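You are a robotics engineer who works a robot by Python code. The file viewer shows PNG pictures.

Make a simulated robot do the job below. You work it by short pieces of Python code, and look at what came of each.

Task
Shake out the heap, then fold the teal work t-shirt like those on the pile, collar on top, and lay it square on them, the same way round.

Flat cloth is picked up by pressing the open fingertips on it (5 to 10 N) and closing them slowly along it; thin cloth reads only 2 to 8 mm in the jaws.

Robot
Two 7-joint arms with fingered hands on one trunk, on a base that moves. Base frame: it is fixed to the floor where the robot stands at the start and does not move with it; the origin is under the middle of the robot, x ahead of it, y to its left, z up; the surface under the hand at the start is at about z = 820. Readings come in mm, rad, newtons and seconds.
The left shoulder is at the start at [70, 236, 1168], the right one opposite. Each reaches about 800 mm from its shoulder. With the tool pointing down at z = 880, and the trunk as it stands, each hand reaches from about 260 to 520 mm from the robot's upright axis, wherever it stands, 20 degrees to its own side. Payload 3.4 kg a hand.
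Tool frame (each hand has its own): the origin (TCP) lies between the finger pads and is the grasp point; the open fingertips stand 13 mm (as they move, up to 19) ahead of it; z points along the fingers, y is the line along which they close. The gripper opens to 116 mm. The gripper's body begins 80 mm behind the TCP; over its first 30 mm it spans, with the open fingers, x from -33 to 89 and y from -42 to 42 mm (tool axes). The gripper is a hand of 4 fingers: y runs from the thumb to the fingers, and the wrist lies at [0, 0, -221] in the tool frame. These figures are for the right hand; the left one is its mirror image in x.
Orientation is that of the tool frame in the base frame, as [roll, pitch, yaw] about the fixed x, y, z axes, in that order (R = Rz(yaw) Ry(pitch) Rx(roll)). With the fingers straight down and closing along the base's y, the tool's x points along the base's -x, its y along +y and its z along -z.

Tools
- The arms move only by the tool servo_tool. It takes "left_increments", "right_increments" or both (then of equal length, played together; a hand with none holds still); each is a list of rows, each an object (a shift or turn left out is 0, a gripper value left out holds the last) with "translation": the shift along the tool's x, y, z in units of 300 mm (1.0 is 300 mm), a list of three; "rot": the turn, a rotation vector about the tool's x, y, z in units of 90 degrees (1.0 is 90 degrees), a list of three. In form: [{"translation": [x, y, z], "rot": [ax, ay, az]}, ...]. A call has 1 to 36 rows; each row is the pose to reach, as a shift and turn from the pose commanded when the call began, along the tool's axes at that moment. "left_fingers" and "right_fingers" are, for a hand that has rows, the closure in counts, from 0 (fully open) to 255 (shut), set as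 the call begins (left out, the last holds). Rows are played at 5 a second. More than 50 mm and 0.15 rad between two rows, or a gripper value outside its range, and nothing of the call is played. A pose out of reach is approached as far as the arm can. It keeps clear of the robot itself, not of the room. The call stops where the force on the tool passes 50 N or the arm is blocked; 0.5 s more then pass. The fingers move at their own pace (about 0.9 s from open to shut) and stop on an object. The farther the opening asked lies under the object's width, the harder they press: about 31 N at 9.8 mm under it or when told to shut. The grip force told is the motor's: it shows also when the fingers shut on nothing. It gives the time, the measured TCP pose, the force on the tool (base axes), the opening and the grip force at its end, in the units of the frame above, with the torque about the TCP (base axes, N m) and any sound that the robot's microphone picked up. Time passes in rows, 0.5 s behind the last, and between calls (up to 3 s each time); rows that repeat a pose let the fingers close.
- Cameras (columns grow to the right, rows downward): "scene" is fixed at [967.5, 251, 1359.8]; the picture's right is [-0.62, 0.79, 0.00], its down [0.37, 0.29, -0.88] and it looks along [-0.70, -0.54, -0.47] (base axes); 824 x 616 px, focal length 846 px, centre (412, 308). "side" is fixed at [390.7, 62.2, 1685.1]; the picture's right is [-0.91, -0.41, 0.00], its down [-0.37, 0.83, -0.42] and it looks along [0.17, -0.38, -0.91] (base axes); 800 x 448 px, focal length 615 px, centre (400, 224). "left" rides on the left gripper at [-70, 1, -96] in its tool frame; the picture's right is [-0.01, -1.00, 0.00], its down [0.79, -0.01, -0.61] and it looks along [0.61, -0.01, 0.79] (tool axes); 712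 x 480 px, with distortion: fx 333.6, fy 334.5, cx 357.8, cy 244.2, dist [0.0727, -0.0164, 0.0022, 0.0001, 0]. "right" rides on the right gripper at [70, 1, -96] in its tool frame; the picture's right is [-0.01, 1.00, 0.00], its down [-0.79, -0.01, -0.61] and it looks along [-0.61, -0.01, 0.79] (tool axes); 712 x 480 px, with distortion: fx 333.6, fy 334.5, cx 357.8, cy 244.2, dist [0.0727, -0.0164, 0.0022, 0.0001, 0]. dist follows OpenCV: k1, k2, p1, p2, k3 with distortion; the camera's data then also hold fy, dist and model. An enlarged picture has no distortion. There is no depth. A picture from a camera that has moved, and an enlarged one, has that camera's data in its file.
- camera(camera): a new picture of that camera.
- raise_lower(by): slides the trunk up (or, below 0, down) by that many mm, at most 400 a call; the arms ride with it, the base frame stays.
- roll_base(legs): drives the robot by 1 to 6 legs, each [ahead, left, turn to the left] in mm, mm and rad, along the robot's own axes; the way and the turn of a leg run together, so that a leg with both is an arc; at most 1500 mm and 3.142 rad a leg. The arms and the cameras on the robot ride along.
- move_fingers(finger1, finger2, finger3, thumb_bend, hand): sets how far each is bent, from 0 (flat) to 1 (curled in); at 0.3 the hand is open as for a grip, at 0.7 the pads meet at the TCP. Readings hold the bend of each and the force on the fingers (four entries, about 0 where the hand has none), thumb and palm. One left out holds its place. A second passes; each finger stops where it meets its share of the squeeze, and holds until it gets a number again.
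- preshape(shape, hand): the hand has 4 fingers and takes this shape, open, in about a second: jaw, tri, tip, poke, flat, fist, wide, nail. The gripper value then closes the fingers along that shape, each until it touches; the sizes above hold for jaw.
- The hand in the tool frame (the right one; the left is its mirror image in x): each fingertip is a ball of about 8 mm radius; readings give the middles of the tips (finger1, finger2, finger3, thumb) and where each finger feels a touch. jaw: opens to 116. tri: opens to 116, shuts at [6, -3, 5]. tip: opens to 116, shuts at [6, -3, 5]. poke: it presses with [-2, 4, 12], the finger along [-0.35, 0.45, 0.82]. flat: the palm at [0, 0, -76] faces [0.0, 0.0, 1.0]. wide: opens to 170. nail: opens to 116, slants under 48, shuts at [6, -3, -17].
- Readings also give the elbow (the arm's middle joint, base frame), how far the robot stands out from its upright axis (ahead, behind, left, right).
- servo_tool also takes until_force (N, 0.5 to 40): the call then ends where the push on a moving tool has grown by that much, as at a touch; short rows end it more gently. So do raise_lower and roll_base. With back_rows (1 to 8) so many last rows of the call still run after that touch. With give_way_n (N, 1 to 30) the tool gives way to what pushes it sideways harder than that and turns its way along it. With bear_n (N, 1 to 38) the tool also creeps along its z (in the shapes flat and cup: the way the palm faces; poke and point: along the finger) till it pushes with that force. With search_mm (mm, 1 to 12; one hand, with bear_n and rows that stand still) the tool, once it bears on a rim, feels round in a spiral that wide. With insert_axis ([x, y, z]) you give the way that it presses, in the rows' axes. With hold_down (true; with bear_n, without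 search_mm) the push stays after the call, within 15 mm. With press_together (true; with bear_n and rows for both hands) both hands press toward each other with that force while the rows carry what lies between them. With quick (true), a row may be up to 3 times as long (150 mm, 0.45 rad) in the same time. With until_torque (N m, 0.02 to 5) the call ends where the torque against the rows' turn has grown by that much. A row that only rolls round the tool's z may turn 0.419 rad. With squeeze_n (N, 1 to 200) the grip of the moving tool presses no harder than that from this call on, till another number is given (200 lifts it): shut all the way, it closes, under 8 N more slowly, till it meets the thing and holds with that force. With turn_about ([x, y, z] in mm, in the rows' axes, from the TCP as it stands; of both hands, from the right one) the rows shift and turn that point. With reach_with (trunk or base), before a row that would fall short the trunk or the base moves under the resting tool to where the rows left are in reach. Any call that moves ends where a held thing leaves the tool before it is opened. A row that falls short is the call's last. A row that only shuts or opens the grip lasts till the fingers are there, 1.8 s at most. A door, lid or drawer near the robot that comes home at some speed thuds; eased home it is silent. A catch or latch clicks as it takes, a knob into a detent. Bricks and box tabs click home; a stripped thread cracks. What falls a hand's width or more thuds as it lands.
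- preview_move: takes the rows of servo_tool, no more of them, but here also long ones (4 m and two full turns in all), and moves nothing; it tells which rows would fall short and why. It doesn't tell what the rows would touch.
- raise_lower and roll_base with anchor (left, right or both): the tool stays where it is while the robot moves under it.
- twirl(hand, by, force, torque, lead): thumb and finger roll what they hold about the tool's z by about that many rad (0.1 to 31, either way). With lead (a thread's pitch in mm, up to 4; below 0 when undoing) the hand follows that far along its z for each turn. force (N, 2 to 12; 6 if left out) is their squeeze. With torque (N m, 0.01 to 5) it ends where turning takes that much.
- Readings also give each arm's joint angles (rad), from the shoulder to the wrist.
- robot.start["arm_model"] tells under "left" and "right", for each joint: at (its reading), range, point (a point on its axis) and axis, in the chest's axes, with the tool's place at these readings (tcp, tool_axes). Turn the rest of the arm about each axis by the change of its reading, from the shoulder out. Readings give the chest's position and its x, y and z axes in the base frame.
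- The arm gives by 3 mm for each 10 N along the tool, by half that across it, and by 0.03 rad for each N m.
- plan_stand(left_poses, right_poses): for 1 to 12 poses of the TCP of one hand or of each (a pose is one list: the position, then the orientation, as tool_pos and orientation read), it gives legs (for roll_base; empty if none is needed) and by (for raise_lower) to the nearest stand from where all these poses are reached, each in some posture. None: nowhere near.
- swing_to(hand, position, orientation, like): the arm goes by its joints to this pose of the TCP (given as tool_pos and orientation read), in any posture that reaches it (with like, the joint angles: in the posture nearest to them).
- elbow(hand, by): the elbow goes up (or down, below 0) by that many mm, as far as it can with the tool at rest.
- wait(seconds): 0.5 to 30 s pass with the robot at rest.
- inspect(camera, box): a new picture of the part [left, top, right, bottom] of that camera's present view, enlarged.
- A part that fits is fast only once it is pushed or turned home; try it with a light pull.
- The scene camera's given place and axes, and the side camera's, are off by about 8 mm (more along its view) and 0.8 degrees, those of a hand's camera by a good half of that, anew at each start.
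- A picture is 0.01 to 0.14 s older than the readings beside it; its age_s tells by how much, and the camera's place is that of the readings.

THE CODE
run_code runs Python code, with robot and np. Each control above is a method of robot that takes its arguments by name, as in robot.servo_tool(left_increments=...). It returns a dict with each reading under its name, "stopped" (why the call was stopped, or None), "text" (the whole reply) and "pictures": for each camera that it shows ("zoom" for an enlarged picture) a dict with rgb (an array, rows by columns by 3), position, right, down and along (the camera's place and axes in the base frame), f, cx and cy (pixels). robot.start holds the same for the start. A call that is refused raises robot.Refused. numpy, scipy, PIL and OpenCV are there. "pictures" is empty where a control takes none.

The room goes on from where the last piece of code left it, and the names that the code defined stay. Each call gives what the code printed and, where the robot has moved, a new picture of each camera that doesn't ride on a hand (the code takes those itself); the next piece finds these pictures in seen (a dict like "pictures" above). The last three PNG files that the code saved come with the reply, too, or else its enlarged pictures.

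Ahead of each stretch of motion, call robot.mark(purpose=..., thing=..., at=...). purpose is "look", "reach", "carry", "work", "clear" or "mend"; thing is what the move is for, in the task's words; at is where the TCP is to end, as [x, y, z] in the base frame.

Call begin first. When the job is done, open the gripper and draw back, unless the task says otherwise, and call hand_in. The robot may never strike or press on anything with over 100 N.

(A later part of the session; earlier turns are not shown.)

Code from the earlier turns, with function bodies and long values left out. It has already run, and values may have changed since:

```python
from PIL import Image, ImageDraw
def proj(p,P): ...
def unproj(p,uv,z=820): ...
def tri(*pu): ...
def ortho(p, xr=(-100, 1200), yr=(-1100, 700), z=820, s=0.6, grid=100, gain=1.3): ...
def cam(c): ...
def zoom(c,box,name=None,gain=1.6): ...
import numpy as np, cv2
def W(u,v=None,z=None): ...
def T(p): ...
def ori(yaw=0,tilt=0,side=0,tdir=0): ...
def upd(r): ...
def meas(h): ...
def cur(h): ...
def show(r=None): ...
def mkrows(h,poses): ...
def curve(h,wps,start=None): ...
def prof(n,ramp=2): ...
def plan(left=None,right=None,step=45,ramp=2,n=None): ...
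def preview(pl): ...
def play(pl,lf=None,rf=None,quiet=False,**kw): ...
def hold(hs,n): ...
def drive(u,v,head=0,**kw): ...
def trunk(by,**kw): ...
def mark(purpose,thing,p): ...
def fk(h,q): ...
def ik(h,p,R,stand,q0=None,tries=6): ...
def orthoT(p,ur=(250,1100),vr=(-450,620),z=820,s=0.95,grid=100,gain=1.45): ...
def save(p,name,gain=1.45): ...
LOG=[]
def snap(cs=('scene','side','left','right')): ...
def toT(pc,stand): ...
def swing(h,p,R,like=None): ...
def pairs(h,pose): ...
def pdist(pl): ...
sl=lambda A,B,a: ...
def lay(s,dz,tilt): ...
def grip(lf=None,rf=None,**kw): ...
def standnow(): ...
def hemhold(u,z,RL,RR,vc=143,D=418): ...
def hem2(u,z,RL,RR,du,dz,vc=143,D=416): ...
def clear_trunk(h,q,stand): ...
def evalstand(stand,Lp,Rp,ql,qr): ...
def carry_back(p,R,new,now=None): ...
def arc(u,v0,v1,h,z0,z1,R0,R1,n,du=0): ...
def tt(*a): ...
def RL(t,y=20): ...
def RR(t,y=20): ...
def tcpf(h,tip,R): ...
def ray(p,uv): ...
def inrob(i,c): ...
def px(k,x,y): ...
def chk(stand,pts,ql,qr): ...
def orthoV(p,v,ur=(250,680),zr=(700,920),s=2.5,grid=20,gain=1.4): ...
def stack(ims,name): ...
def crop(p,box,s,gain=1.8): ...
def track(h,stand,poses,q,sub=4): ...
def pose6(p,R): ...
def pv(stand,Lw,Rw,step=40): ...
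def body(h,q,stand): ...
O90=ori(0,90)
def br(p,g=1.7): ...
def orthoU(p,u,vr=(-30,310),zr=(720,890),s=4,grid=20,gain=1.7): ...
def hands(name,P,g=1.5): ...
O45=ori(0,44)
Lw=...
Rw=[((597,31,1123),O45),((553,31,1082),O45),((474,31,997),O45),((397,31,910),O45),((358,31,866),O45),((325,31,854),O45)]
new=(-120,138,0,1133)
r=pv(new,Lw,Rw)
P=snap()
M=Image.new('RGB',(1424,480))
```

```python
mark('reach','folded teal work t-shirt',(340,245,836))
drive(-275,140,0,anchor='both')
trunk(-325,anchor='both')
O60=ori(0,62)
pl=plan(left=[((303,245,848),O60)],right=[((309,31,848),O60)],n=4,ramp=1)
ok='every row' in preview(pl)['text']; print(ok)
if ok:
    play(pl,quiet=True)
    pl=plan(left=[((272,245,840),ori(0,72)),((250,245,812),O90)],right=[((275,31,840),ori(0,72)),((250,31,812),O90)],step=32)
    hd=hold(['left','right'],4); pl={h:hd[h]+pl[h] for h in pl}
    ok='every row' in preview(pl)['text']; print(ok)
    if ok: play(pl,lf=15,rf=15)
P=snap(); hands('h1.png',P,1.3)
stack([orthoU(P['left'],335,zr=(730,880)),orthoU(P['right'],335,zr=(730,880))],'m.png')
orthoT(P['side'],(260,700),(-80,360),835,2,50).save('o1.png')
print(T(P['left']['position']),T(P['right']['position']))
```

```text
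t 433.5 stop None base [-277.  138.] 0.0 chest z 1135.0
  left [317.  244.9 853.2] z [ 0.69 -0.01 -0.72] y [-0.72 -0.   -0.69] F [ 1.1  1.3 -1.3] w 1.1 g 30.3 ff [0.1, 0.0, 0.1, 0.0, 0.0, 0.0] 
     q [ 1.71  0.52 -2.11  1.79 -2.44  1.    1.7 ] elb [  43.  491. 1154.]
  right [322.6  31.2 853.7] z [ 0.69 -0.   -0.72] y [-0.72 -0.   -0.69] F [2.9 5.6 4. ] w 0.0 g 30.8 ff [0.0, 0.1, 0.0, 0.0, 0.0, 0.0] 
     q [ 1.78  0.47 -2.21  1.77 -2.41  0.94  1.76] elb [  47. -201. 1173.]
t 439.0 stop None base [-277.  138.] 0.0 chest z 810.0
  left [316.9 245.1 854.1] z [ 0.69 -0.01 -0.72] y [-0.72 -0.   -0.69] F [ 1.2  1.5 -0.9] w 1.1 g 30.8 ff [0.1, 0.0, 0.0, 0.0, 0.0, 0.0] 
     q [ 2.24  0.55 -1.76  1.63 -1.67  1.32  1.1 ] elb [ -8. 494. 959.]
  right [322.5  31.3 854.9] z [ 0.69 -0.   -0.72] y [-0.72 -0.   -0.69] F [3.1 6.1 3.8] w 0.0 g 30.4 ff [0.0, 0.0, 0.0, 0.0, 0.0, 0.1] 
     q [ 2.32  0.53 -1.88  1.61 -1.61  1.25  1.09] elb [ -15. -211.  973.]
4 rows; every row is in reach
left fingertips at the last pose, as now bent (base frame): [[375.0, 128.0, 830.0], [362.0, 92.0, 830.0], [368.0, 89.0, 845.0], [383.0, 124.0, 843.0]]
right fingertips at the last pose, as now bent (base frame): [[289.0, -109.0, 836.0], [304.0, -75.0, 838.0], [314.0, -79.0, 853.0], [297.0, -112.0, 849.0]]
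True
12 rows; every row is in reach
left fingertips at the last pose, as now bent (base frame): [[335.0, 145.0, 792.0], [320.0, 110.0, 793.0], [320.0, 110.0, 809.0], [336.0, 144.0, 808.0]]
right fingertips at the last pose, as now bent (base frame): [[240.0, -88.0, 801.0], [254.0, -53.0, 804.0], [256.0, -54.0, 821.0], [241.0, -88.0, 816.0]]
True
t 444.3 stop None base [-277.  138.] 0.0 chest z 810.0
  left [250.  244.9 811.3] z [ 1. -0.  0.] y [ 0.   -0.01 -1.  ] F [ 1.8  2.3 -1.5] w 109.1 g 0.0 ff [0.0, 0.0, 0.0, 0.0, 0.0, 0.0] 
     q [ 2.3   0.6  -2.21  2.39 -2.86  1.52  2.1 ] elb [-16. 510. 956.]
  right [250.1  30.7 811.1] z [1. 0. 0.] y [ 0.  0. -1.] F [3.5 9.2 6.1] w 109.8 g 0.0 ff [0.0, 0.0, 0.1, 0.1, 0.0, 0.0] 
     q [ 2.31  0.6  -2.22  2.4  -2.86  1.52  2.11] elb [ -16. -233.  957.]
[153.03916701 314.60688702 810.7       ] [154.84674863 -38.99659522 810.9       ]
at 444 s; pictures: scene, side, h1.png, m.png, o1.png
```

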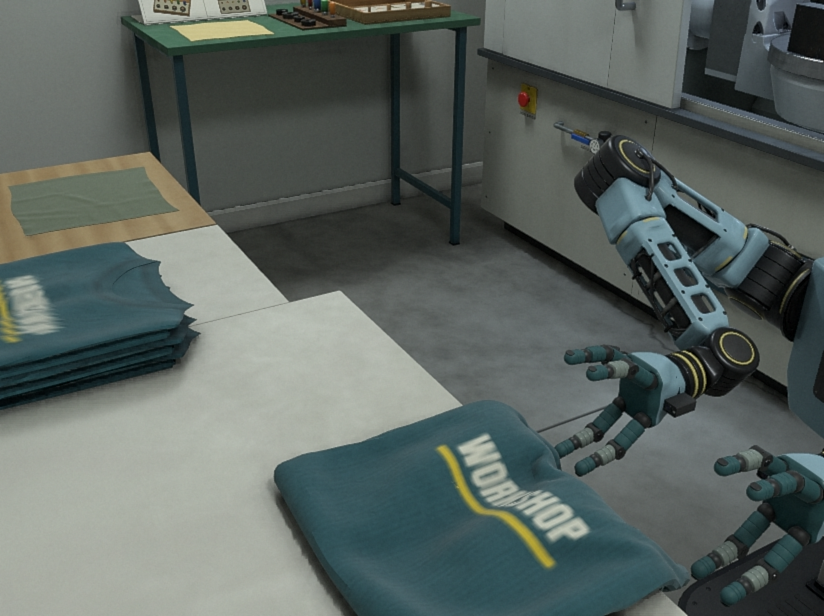

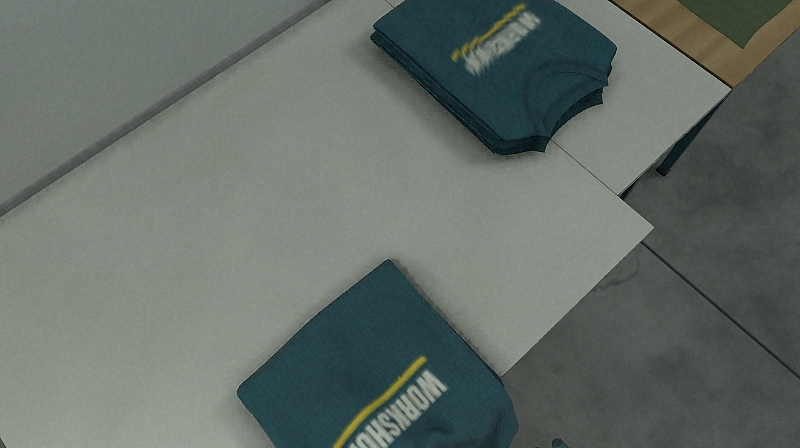

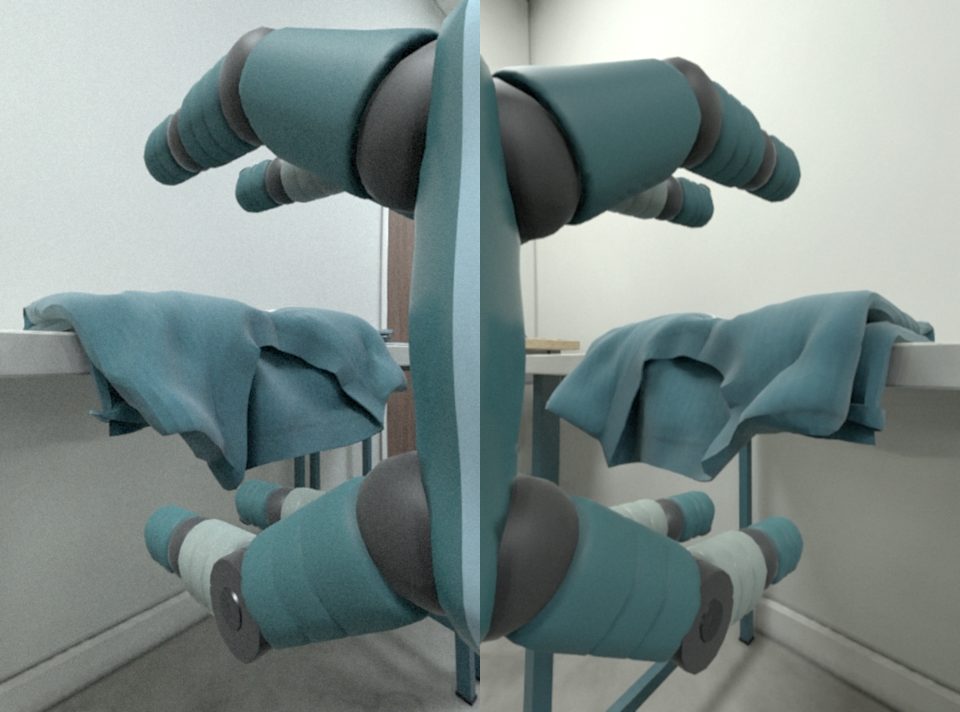

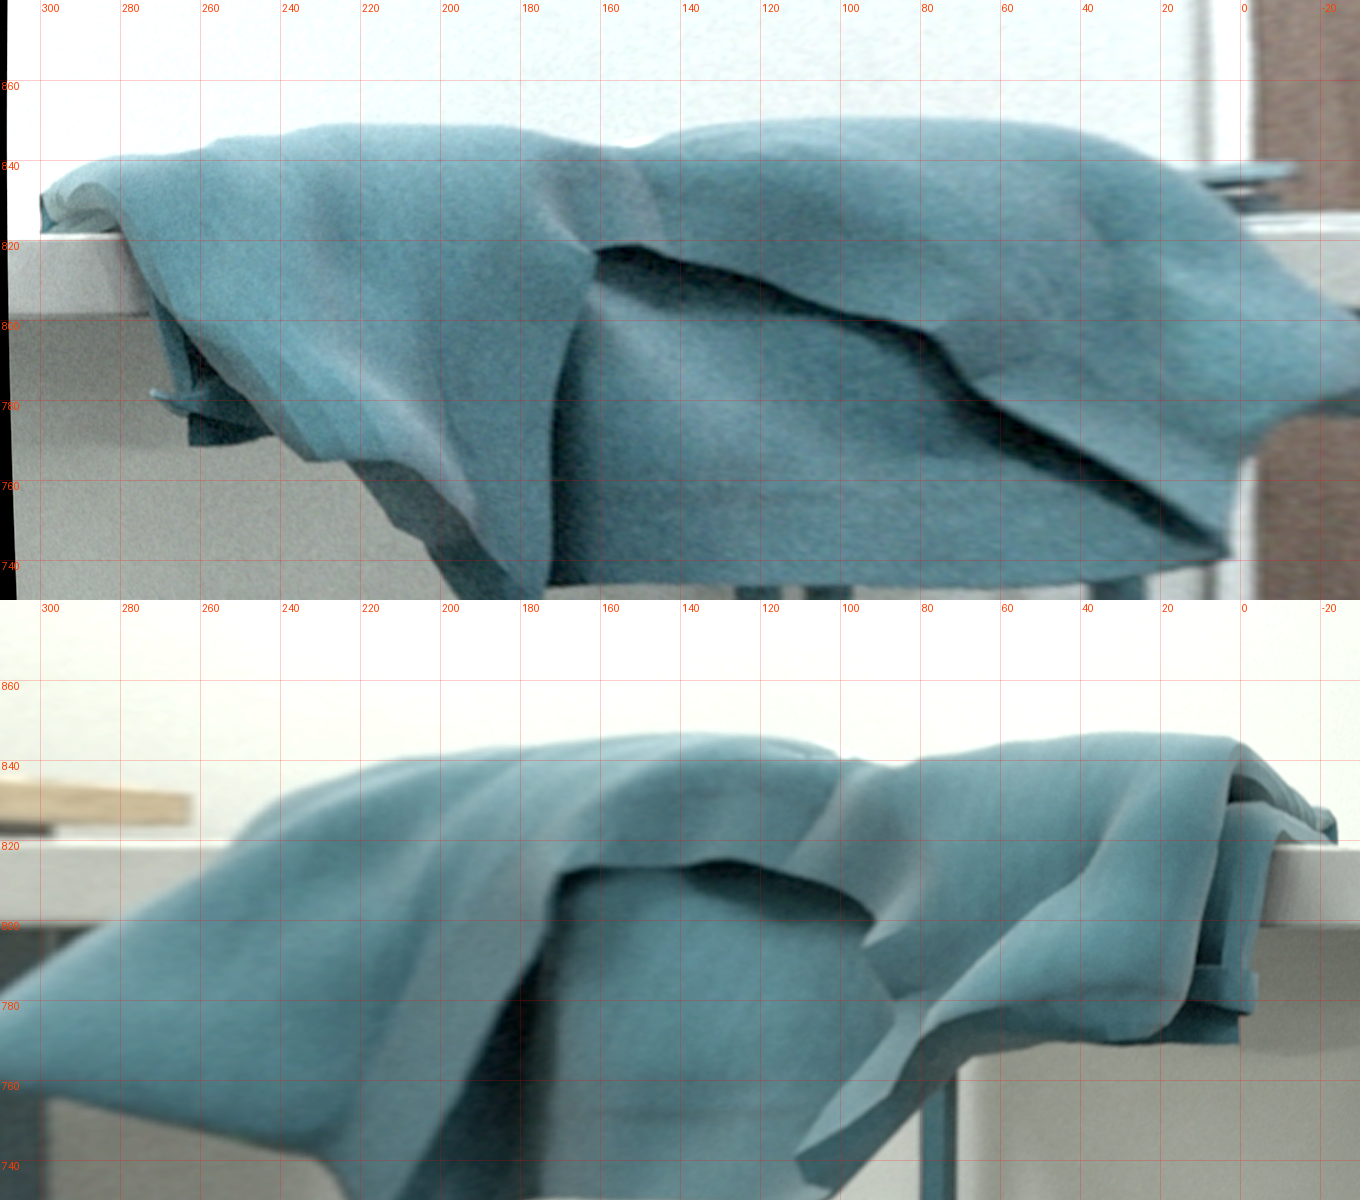

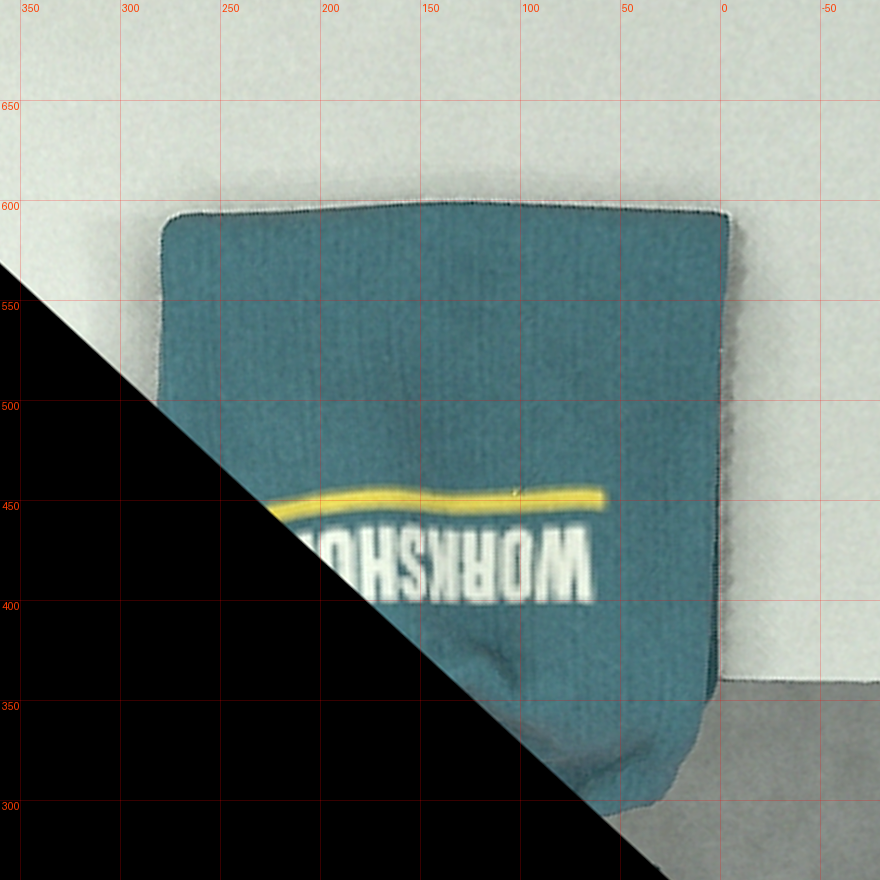

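```python
show()
pl=plan(left=[((275,242,801),O90),((352,241,800),O90)],right=[((275,35,803),O90),((352,36,802),O90)],step=26)
sched=[(352,806),(351,812),(350,818),(348,824),(346,829),(344,833),(342,835),(340,836),(339,836)]+[(338,836)]*10
p2={'left':[(W(u,241,z),O90) for u,z in sched],'right':[(W(u,36,z),O90) for u,z in sched]}
ok='every row' in preview({h:pl[h]+p2[h][:11] for h in pl})['text']; print(ok)
if ok:
    mark('reach','folded teal work t-shirt',(338,241,836))
    play(pl,lf=0,rf=0)
P=snap(); hands('h0.png',P,1.3)
```

```text
t 444.3 stop None base [-277.  138.] 0.0 chest z 810.0
  left [250.  244.9 811.3] z [ 1. -0.  0.] y [ 0.   -0.01 -1.  ] F [ 1.8  2.3 -1.5] w 109.1 g 0.0 ff [0.0, 0.0, 0.0, 0.0, 0.0, 0.0] 
     q [ 2.3   0.6  -2.21  2.39 -2.86  1.52  2.1 ] elb [-16. 510. 956.]
  right [250.1  30.7 811.1] z [1. 0. 0.] y [ 0.  0. -1.] F [3.5 9.2 6.1] w 109.8 g 0.0 ff [0.0, 0.0, 0.1, 0.1, 0.0, 0.0] 
     q [ 2.31  0.6  -2.22  2.4  -2.86  1.52  2.11] elb [ -16. -233.  957.]
18 rows; every row is in reach
left fingertips at the last pose, as now bent (base frame): [[416.0, 106.0, 772.0], [402.0, 71.0, 772.0], [402.0, 70.0, 898.0], [417.0, 105.0, 898.0]]
right fingertips at the last pose, as now bent (base frame): [[323.0, -118.0, 772.0], [338.0, -83.0, 772.0], [337.0, -83.0, 898.0], [323.0, -117.0, 898.0]]
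True
t 446.1 stop None base [-277.  138.] 0.0 chest z 810.4
  left [351.9 241.  799.6] z [ 1. -0. -0.] y [-0. -0. -1.] F [ 1.3  2.2 -1.8] w 115.1 g 0.0 ff [0.0, 0.1, 0.0, 0.0, 0.0, 0.0] 
     q [ 2.33  0.36 -2.42  2.   -2.86  1.22  2.29] elb [ -1. 455. 976.]
  right [351.6  35.9 800.9] z [1. 0. 0.] y [ 0.  0. -1.] F [3.  8.6 6.1] w 116.1 g 0.0 ff [0.1, 0.0, 0.1, 0.1, 0.0, 0.0] 
     q [ 2.34  0.37 -2.42  2.01 -2.86  1.23  2.29] elb [  -1. -177.  976.]
at 446 s; pictures: scene, side, h0.png
```

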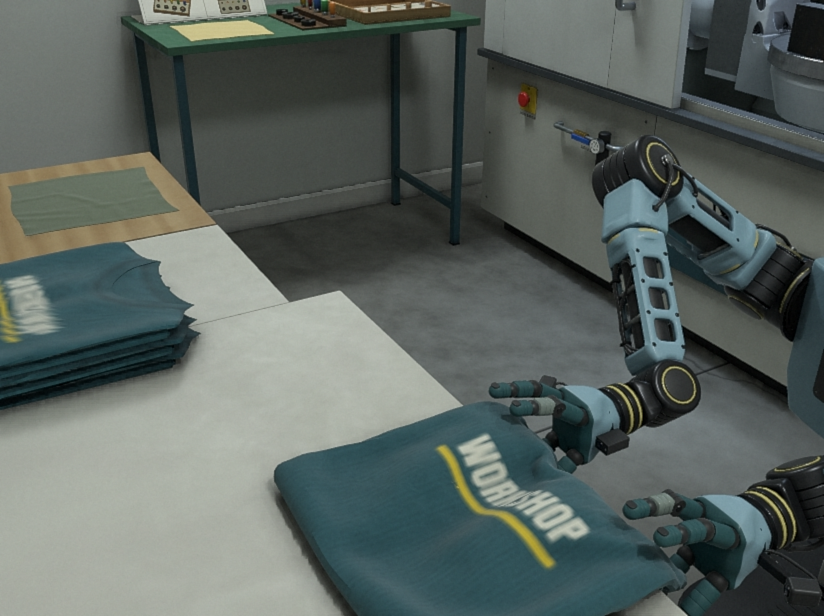

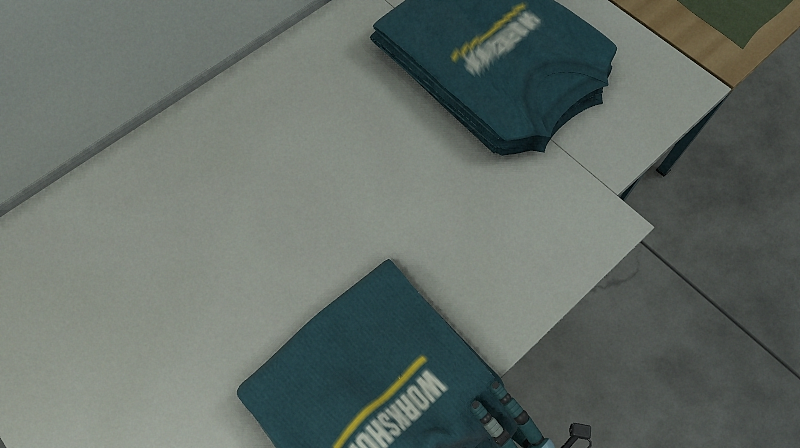

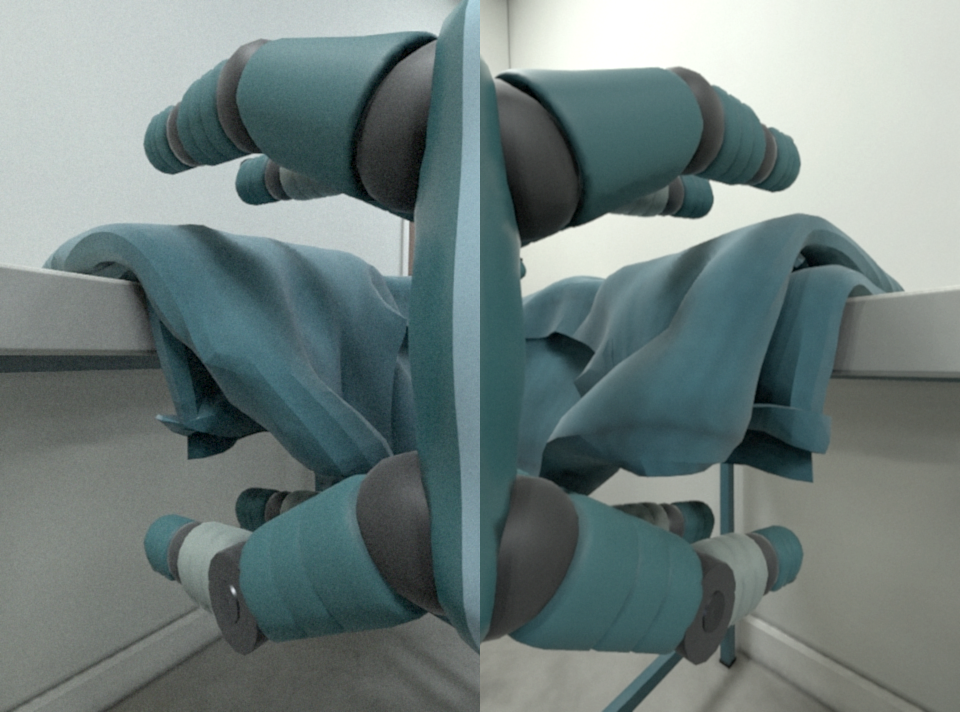

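```python
Pp=LOG[-2][1]
Lx=lambda x,y:(711-y,x); Rx=lambda x,y:(y,479-(x-480))
for nm,c,a,b in(('L hem',"left",Lx(109,436),Lx(188,459)),('L lip','left',Lx(89,411),Lx(157,418)),('R hem','right',Rx(875,444),Rx(812,481)),('R lip','right',Rx(885,426),Rx(830,448))):
    X,e=tri((Pp[c],a),(P[c],b)); print(nm,T(X).round(),e)
stack([orthoV(P['left'],266,ur=(290,400),zr=(720,860),s=4,grid=10),orthoV(P['right'],2,ur=(290,400),zr=(720,860),s=4,grid=10)],'m.png')
```

```text
L hem [356. 257. 764.] [0.3, 0.3]
L lip [355. 268. 779.] [0.0, 0.0]
R hem [352.   4. 766.] [0.0, 0.0]
R lip [355.  -1. 775.] [0.0, 0.0]
at 446 s; pictures: m.png
```

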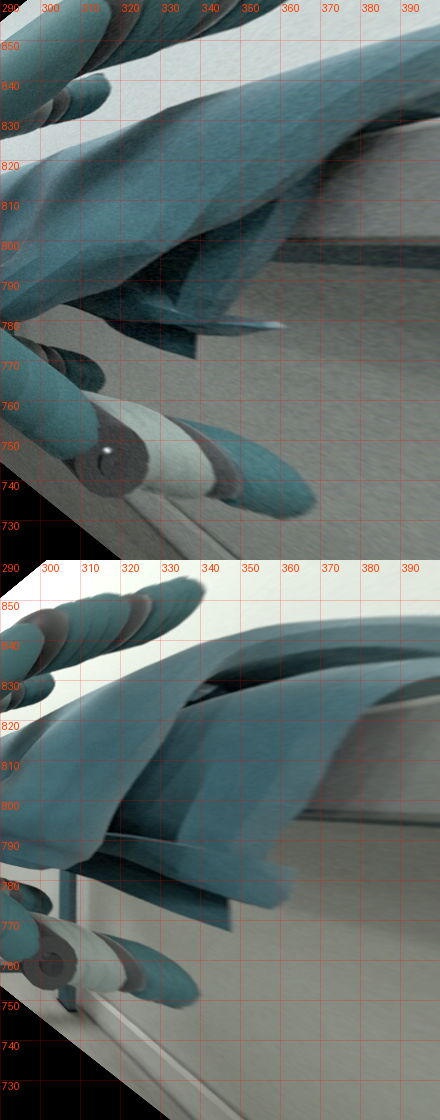

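```python
path=[(360,801),(368,805),(369,818),(369,832),(367,841),(359,845),(351,849),(345,854)]
p1={'left':[(W(u,237,z),O90) for u,z in path],'right':[(W(u,36,z),O90) for u,z in path]}
ok='every row' in preview(p1)['text']; print(ok)
if ok: play(p1)
P=snap(); hands('h0.png',P,1.3)
```

```text
8 rows; every row is in reach
left fingertips at the last pose, as now bent (base frame): [[421.0, 99.0, 787.0], [406.0, 64.0, 787.0], [406.0, 64.0, 919.0], [422.0, 99.0, 919.0]]
right fingertips at the last pose, as now bent (base frame): [[329.0, -121.0, 787.0], [344.0, -86.0, 787.0], [344.0, -86.0, 919.0], [329.0, -120.0, 919.0]]
True
t 448.5 stop None base [-277.  138.] 0.0 chest z 810.4
  left [345.2 236.4 853.4] z [ 1. -0. -0.] y [-0. -0. -1.] F [ 2.3  2.4 -1.7] w 115.1 g 0.1 ff [0.0, 0.0, 0.0, 0.0, 0.0, 0.0] 
     q [ 2.46  0.39 -2.37  2.01 -2.73  1.16  2.19] elb [-25. 462. 999.]
  right [345.4  36.  852.8] z [1. 0. 0.] y [ 0.  0. -1.] F [2.  8.3 6.1] w 116.1 g 0.0 ff [0.0, 0.1, 0.1, 0.1, 0.0, 0.0] 
     q [ 2.43  0.44 -2.34  2.03 -2.76  1.17  2.15] elb [ -21. -196.  990.]
at 449 s; pictures: scene, side, h0.png
```

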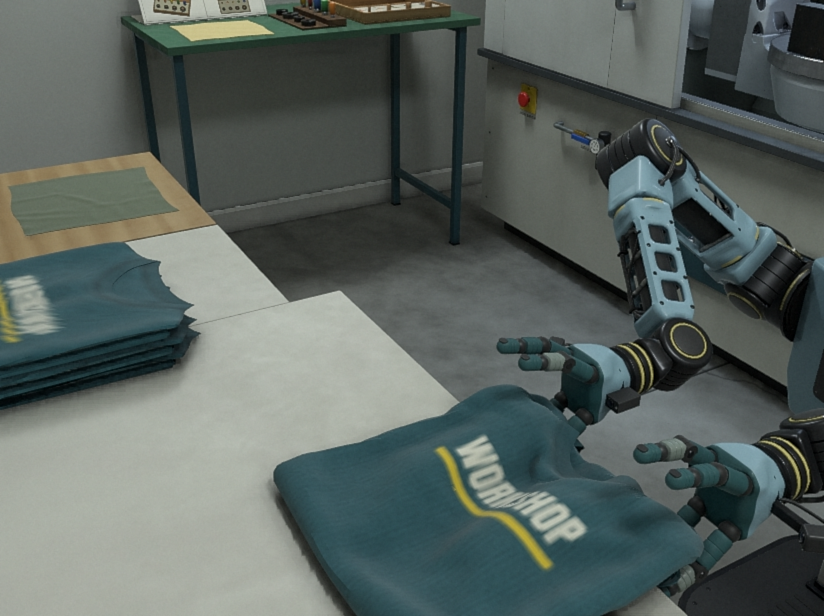

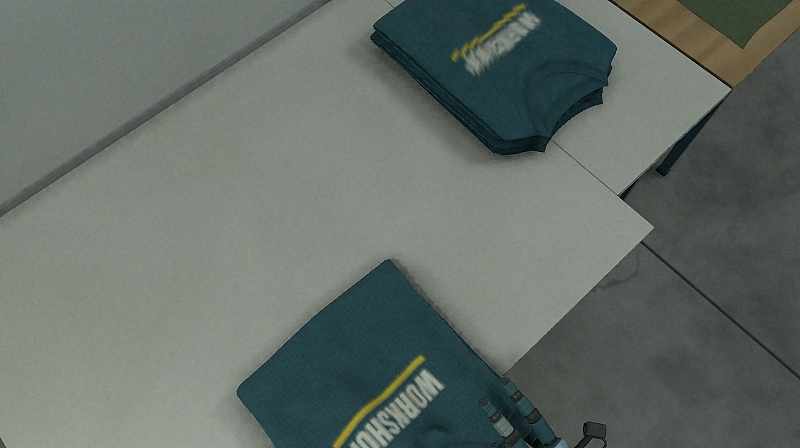

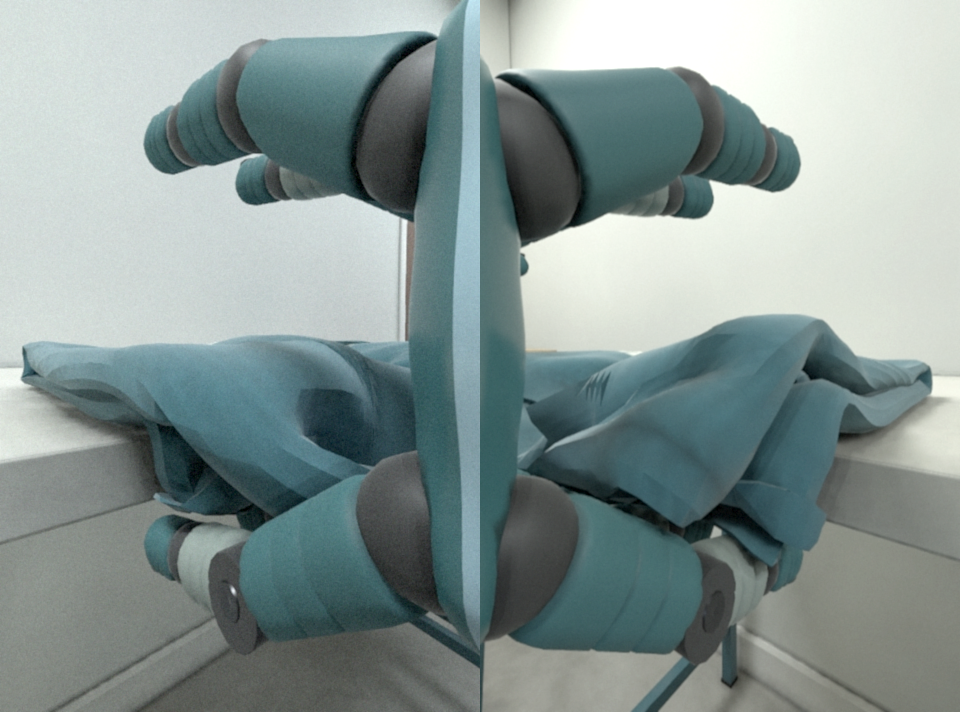

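```python
show()
P=snap()
hands('h.png',P)
import inspect
```

```text
t 448.5 stop None base [-277.  138.] 0.0 chest z 810.4
  left [345.2 236.4 853.4] z [ 1. -0. -0.] y [-0. -0. -1.] F [ 2.3  2.4 -1.7] w 115.1 g 0.1 ff [0.0, 0.0, 0.0, 0.0, 0.0, 0.0] 
     q [ 2.46  0.39 -2.37  2.01 -2.73  1.16  2.19] elb [-25. 462. 999.]
  right [345.4  36.  852.8] z [1. 0. 0.] y [ 0.  0. -1.] F [2.  8.3 6.1] w 116.1 g 0.0 ff [0.0, 0.1, 0.1, 0.1, 0.0, 0.0] 
     q [ 2.43  0.44 -2.34  2.03 -2.76  1.17  2.15] elb [ -21. -196.  990.]
at 449 s; pictures: h.png
```

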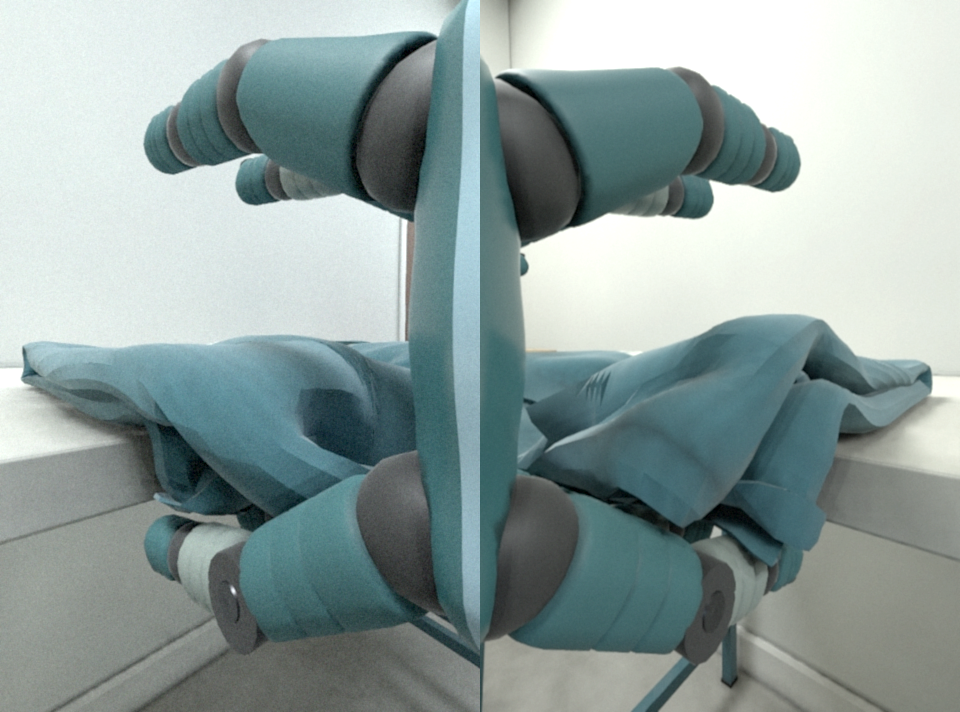

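```python
a=orthoT(P['side'],(200,700),(-100,380),z=830,s=1.6,grid=50)
b=orthoT(P['scene'],(200,700),(-100,380),z=830,s=1.6,grid=50)
stack([a,b],'o.png')
save(P['scene'],'s.png') if False else None
br(P['scene'],1.4).save('s.png')
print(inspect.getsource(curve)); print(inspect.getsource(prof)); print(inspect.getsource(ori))
```

```text
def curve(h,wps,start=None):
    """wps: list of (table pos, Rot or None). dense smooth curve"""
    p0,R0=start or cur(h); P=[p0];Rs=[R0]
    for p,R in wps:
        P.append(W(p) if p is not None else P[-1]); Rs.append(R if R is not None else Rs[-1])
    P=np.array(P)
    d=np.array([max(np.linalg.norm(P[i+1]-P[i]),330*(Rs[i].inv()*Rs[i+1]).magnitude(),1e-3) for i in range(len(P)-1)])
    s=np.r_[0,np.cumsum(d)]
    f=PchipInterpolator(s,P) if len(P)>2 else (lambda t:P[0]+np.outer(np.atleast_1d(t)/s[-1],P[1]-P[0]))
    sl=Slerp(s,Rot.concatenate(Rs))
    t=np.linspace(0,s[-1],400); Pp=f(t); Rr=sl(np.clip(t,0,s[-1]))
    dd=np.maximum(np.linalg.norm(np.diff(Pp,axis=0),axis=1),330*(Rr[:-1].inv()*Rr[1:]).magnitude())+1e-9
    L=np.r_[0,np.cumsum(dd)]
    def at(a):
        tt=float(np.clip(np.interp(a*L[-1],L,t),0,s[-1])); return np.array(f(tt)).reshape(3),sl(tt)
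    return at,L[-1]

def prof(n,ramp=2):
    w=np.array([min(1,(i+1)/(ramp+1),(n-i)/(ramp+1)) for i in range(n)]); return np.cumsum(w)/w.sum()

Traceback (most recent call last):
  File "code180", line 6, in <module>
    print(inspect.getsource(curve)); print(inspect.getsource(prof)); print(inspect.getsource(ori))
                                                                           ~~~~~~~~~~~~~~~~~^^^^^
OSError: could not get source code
at 449 s; pictures: o.png, s.png
```

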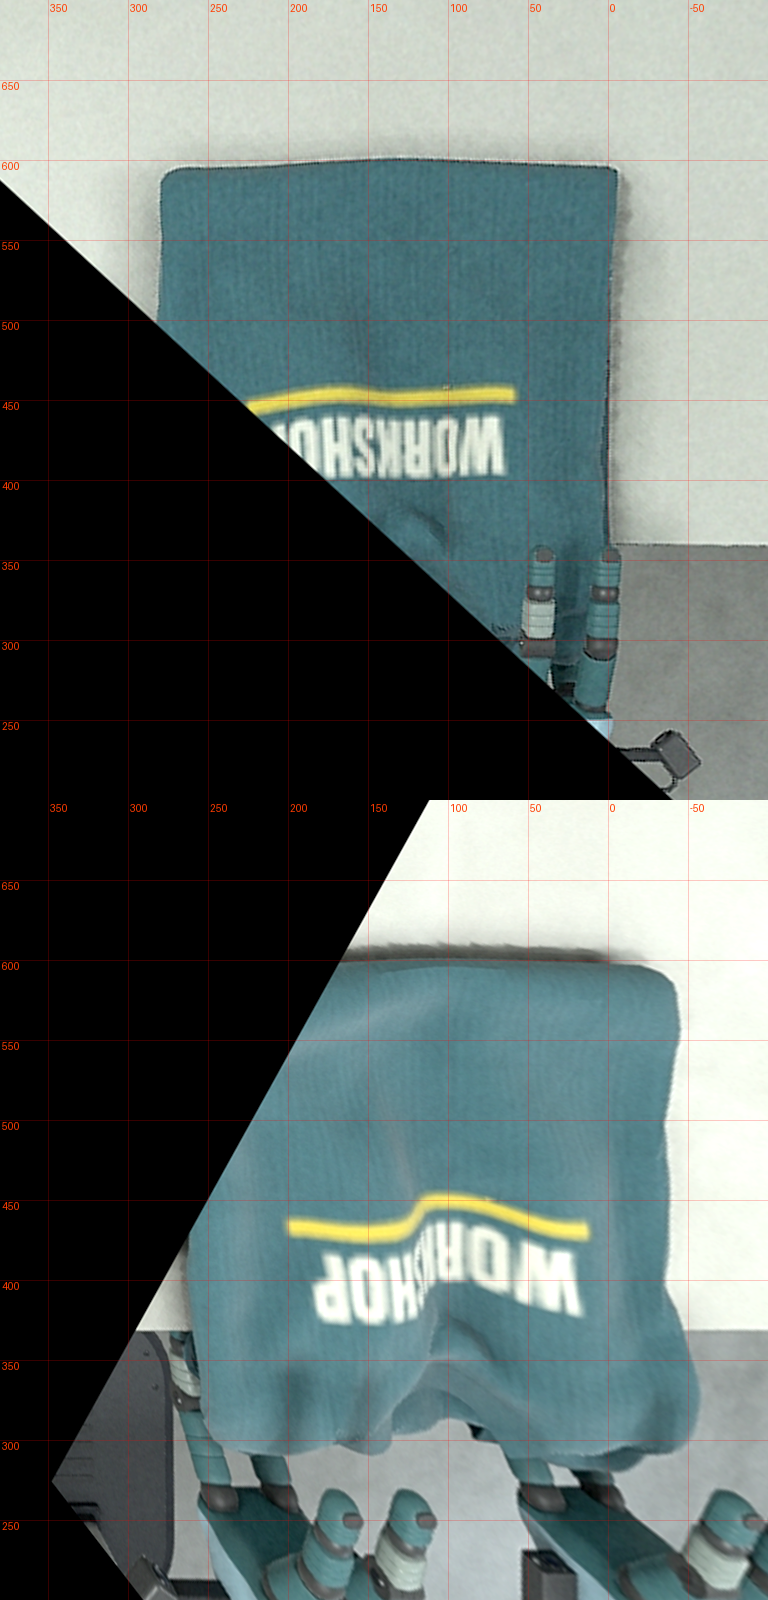

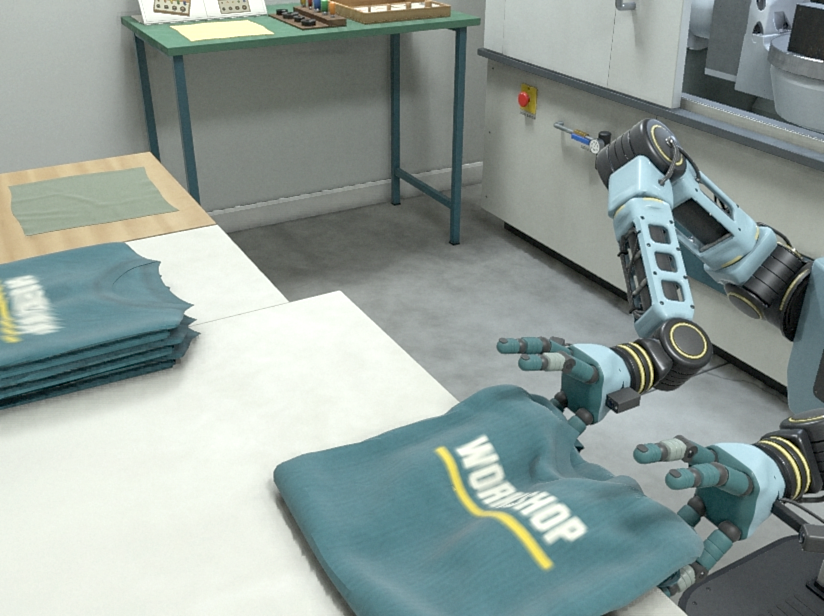

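```python
mark('reach','teal work t-shirt',(338,136,836))
us=np.interp(np.arange(20),[0,1,4,9,15,19],[342.5,341,340,339,338,338])
zs=np.interp(np.arange(20),[0,1,4,9,15,19],[852,851,848,843,837,837])
pl={'left':[(W(u,236.3,z),O90) for u,z in zip(us,zs)],'right':[(W(u,36,z),O90) for u,z in zip(us,zs)]}
r=preview(pl); print(r['text'][:200])
if 'every row' in r['text']:
    r=play(pl,lf=255,rf=255)
    P=snap(); hands('h.png',P)
```

```text
20 rows; every row is in reach
left fingertips at the last pose, as now bent (base frame): [[414.0, 102.0, 770.0], [400.0, 67.0, 770.0], [400.0, 66.0, 902.0], [415.0, 101.0, 902.0]]
right fingertips at the last pose, as now bent (base frame): [[323.0, -118.0, 770.0], [338.0, -83.0, 770.0], [337.0, -83.0, 902.0], [323.0, -117.0, 902.0]]
every row is in reach
left fingertips at the last pose, as now bent (base frame): [[414.0, 102.0, 770.0], [400.0, 67.0, 770.0], [400.0, 66.0, 902.0], [415.0, 101.0, 902.0]]
right fingertips at the las
t 453.1 stop None base [-277.  138.] 0.0 chest z 810.4
  left [337.6 236.2 836.3] z [ 1. -0. -0.] y [-0. -0. -1.] F [ 2.1  2.4 -1.6] w 0.0 g 27.6 ff [0.0, 0.1, 0.0, 0.1, 0.1, 0.1] 
     q [ 2.42  0.4  -2.37  2.05 -2.77  1.21  2.22] elb [-19. 462. 993.]
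  right [338.   35.8 835.6] z [1. 0. 0.] y [ 0.  0. -1.] F [2.7 8.1 5.6] w 0.0 g 0.0 ff [0.1, 0.0, 0.0, 0.1, 0.0, 0.0] 
     q [ 2.4   0.45 -2.34  2.06 -2.8   1.22  2.18] elb [ -16. -197.  984.]
at 453 s; pictures: scene, side, h.png
```

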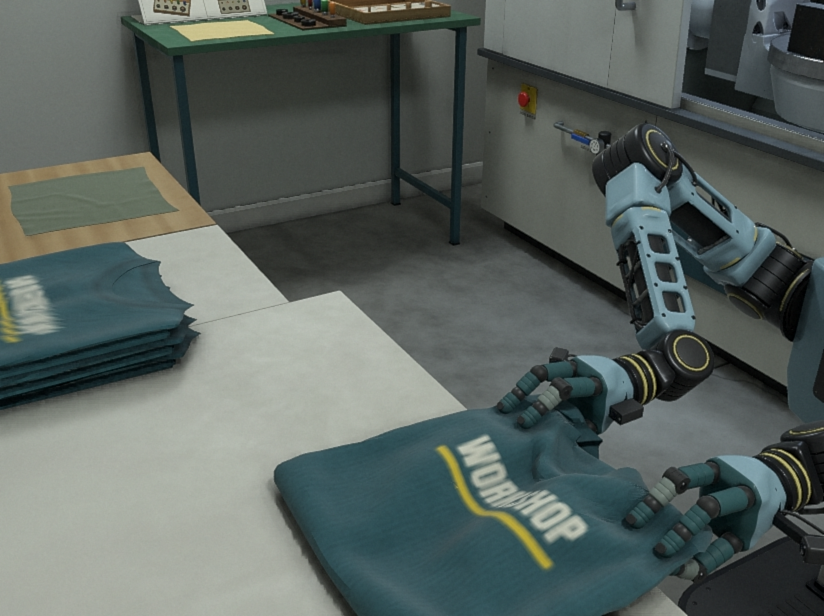

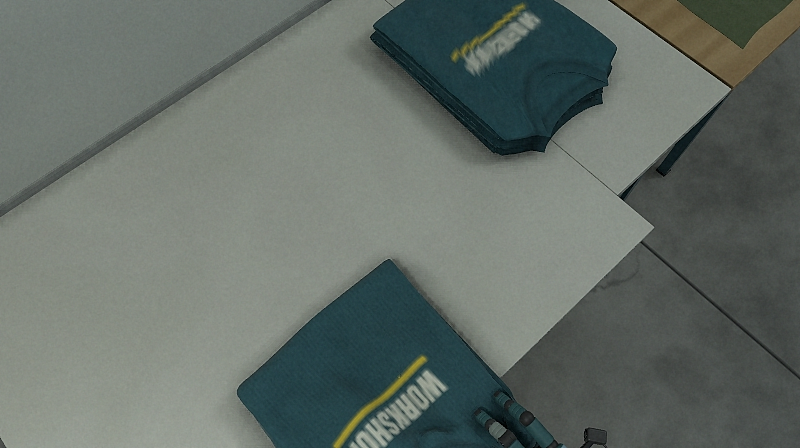

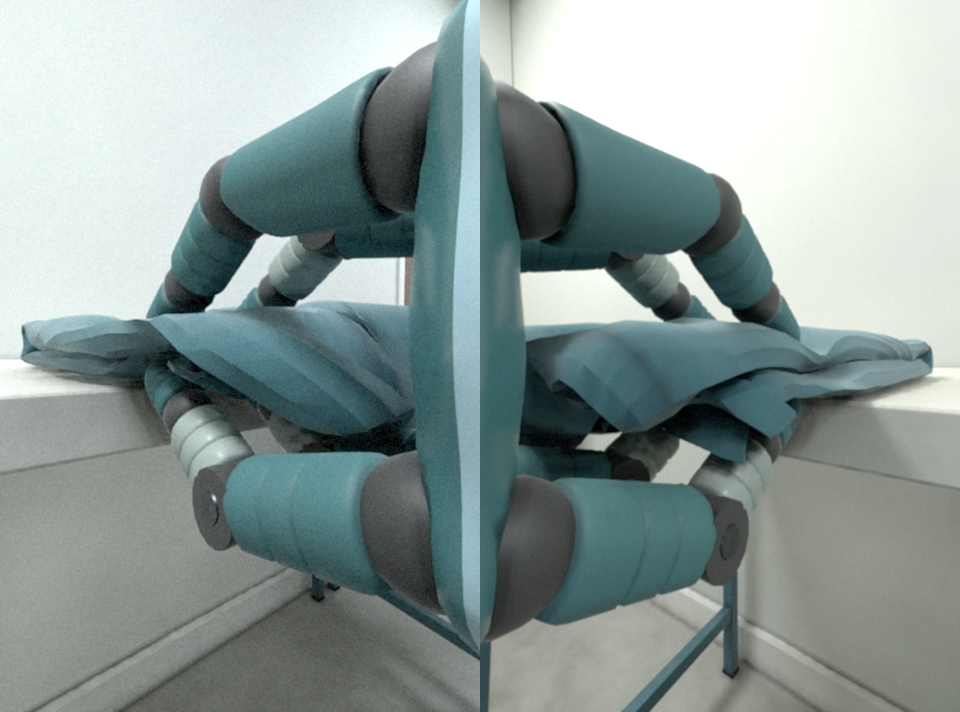

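```python
print(r['text'])
zl=robot.inspect(camera='left',box=[230,60,470,280])['pictures']['zoom']
zr=robot.inspect(camera='right',box=[240,60,480,280])['pictures']['zoom']
a=br(zl,1.7).rotate(90,expand=True); b=br(zr,1.7).rotate(-90,expand=True)
M=Image.new('RGB',(a.width+b.width,max(a.height,b.height)));M.paste(a,(0,0));M.paste(b,(a.width,0));M.save('hz.png')
zs_=robot.inspect(camera='scene',box=[470,330,824,616])['pictures']['zoom']; br(zs_,1.6).save('sz.png')
```

```text
clock: 453.1
left_tool_pos: [403.1, 85.5, 836.3]
left_orientation: [-1.571, -0.004, -1.974]
left_ft_force: [2.9, 1.4, -1.6]
left_mean force: [2.76, 1.57, -1.46]
left_torque: [-0.03, -0.17, -0.54]
left_gripper_width: 0.0
left_grip_force: 27.6
left_shape: jaw
left_bend: [0.66, 0.66, 0.67, 0.7]
left_finger forces: [0.0, 0.1, 0.0, 0.1, 0.1, 0.1]
left_fingertips: [[-19.5, 13.5, 4.9], [19.1, 13.3, 6.2], [19.0, -10.7, 5.3], [-17.6, -7.0, 6.6]]
left_joint angles: [2.424, 0.396, -2.368, 2.051, -2.768, 1.206, 2.217]
left_elbow: [163.0, 433.0, 993.0]
right_tool_pos: [325.1, -99.1, 835.6]
right_orientation: [-1.569, 0.003, -1.972]
right_ft_force: [5.6, 6.4, 5.6]
right_mean force: [5.7, 6.36, 5.62]
right_torque: [0.34, 0.77, -1.32]
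right_gripper_width: 0.0
right_grip_force: 0.0
right_shape: jaw
right_bend: [0.64, 0.66, 0.66, 0.7]
right_finger forces: [0.1, 0.0, 0.0, 0.1, 0.0, 0.0]
right_fingertips: [[18.4, 17.2, 5.9], [-18.9, 13.1, 6.2], [-19.0, -13.1, 6.2], [18.5, -6.6, 6.4]]
right_joint angles: [2.395, 0.447, -2.344, 2.063, -2.798, 1.222, 2.178]
right_elbow: [-92.0, -175.0, 984.0]
left joints allow a turn about the tool's z of: [5.411, -1.047]
right joints allow a turn about the tool's z of: [1.047, -5.411]
trunk travel left (down, up): [-317.0, 623.0]
robot x, y, heading: [-201.0, 235.7, -0.401]
stands out: [630.0, 260.0, 390.0, 410.0]
chest position: [-197.0, 234.3, 810.4]
chest axes: [[0.9212, -0.389, -0.0028], [0.389, 0.9212, 0.0], [0.0026, -0.0011, 1.0]]
at 457 s; pictures: hz.png, sz.png
```

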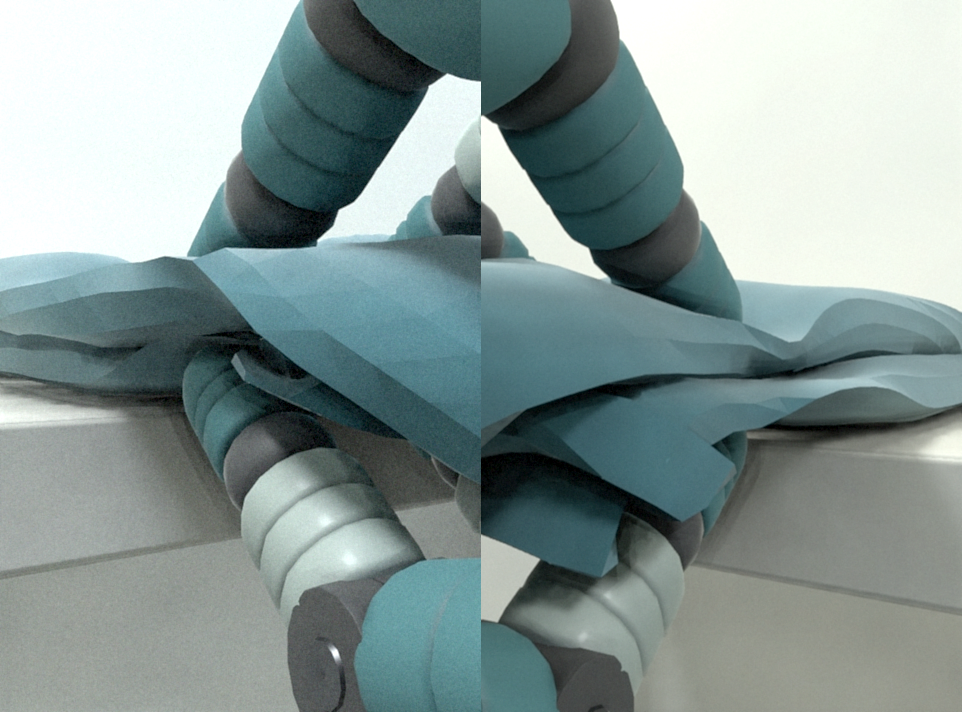

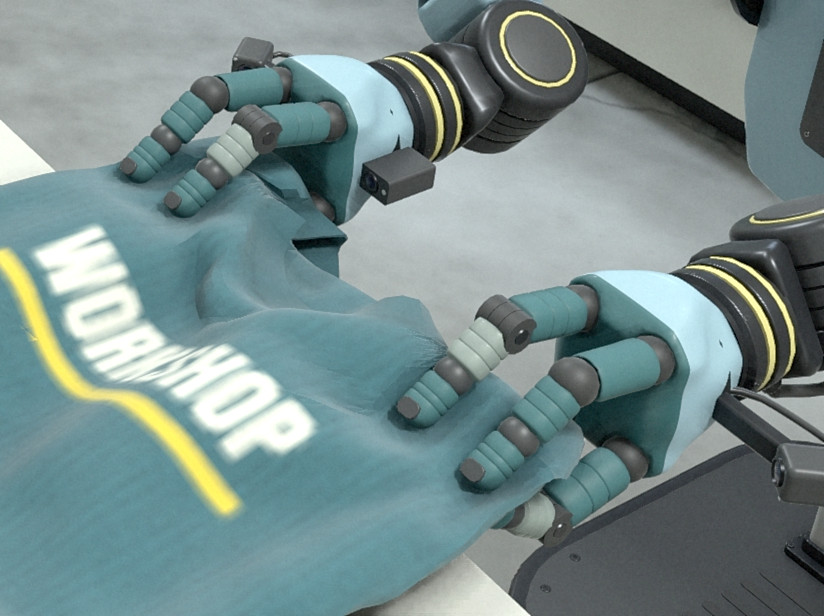

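```python
mark('carry','teal work t-shirt',(666,-396,900))
Lw=[((345,236.3,858),ori(0,88)),((375,236.3,900),ori(0,80)),((450,236.3,985),ori(0,70))]
Rw=[((p[0],36,p[2]),R) for p,R in Lw]
pl=plan(left=Lw,right=Rw,step=20,ramp=3)
r=preview(pl); print(len(pl['left']),r['text'][:60])
if 'every row' in r['text']:
    r=play(pl,lf=255,rf=255)
    print(r['left_fingertips'],r['right_fingertips'])
    P=snap(); hands('h.png',P)
```

```text
13 rows; every row is in reach
left fingertips at the last pose, as now bent (base frame): [[515.0, 59.0, 972.0], [501.0, 24.0, 972.0], [507.0, 21.0, 991.0], [520.0, 55.0, 988.0]]
right fingertips at the last pose, as now bent (base frame): [[421.0, -160.0, 970.0], [436.0, -125.0, 971.0], [442.0, -128.0, 990.0], [427.0, -162.0, 988.0]]
13 every row is in reach
left fingertips at the last pose, as n
t 460.2 stop None base [-277.  138.] 0.0 chest z 810.0
  left [449.7 236.  984.3] z [ 0.94  0.   -0.34] y [-0.34  0.   -0.94] F [ 1.2  1.5 -2.7] w 0.0 g 31.3 ff [0.0, 0.1, 0.0, 0.0, 0.1, 0.0] 
     q [ 2.35  0.22 -2.06  1.04 -1.72  0.86  0.99] elb [ -1. 410. 991.]
  right [450.3  35.5 984.1] z [ 0.94  0.   -0.34] y [-0.34 -0.   -0.94] F [2.2 7.2 4.2] w 1.1 g 30.8 ff [0.0, 0.1, 0.0, 0.0, 0.1, 0.0] 
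     q [ 2.34  0.25 -2.04  1.06 -1.75  0.87  0.99] elb [  -0. -140.  989.]
[[-19.0, 11.3, 6.1], [19.5, 12.0, 6.0], [19.1, -8.2, 4.8], [-17.4, -6.2, 5.7]] [[18.5, 14.2, 5.3], [-18.9, 11.9, 4.4], [-19.4, -8.0, 4.6], [17.6, -4.6, 4.3]]
at 460 s; pictures: scene, side, h.png
```

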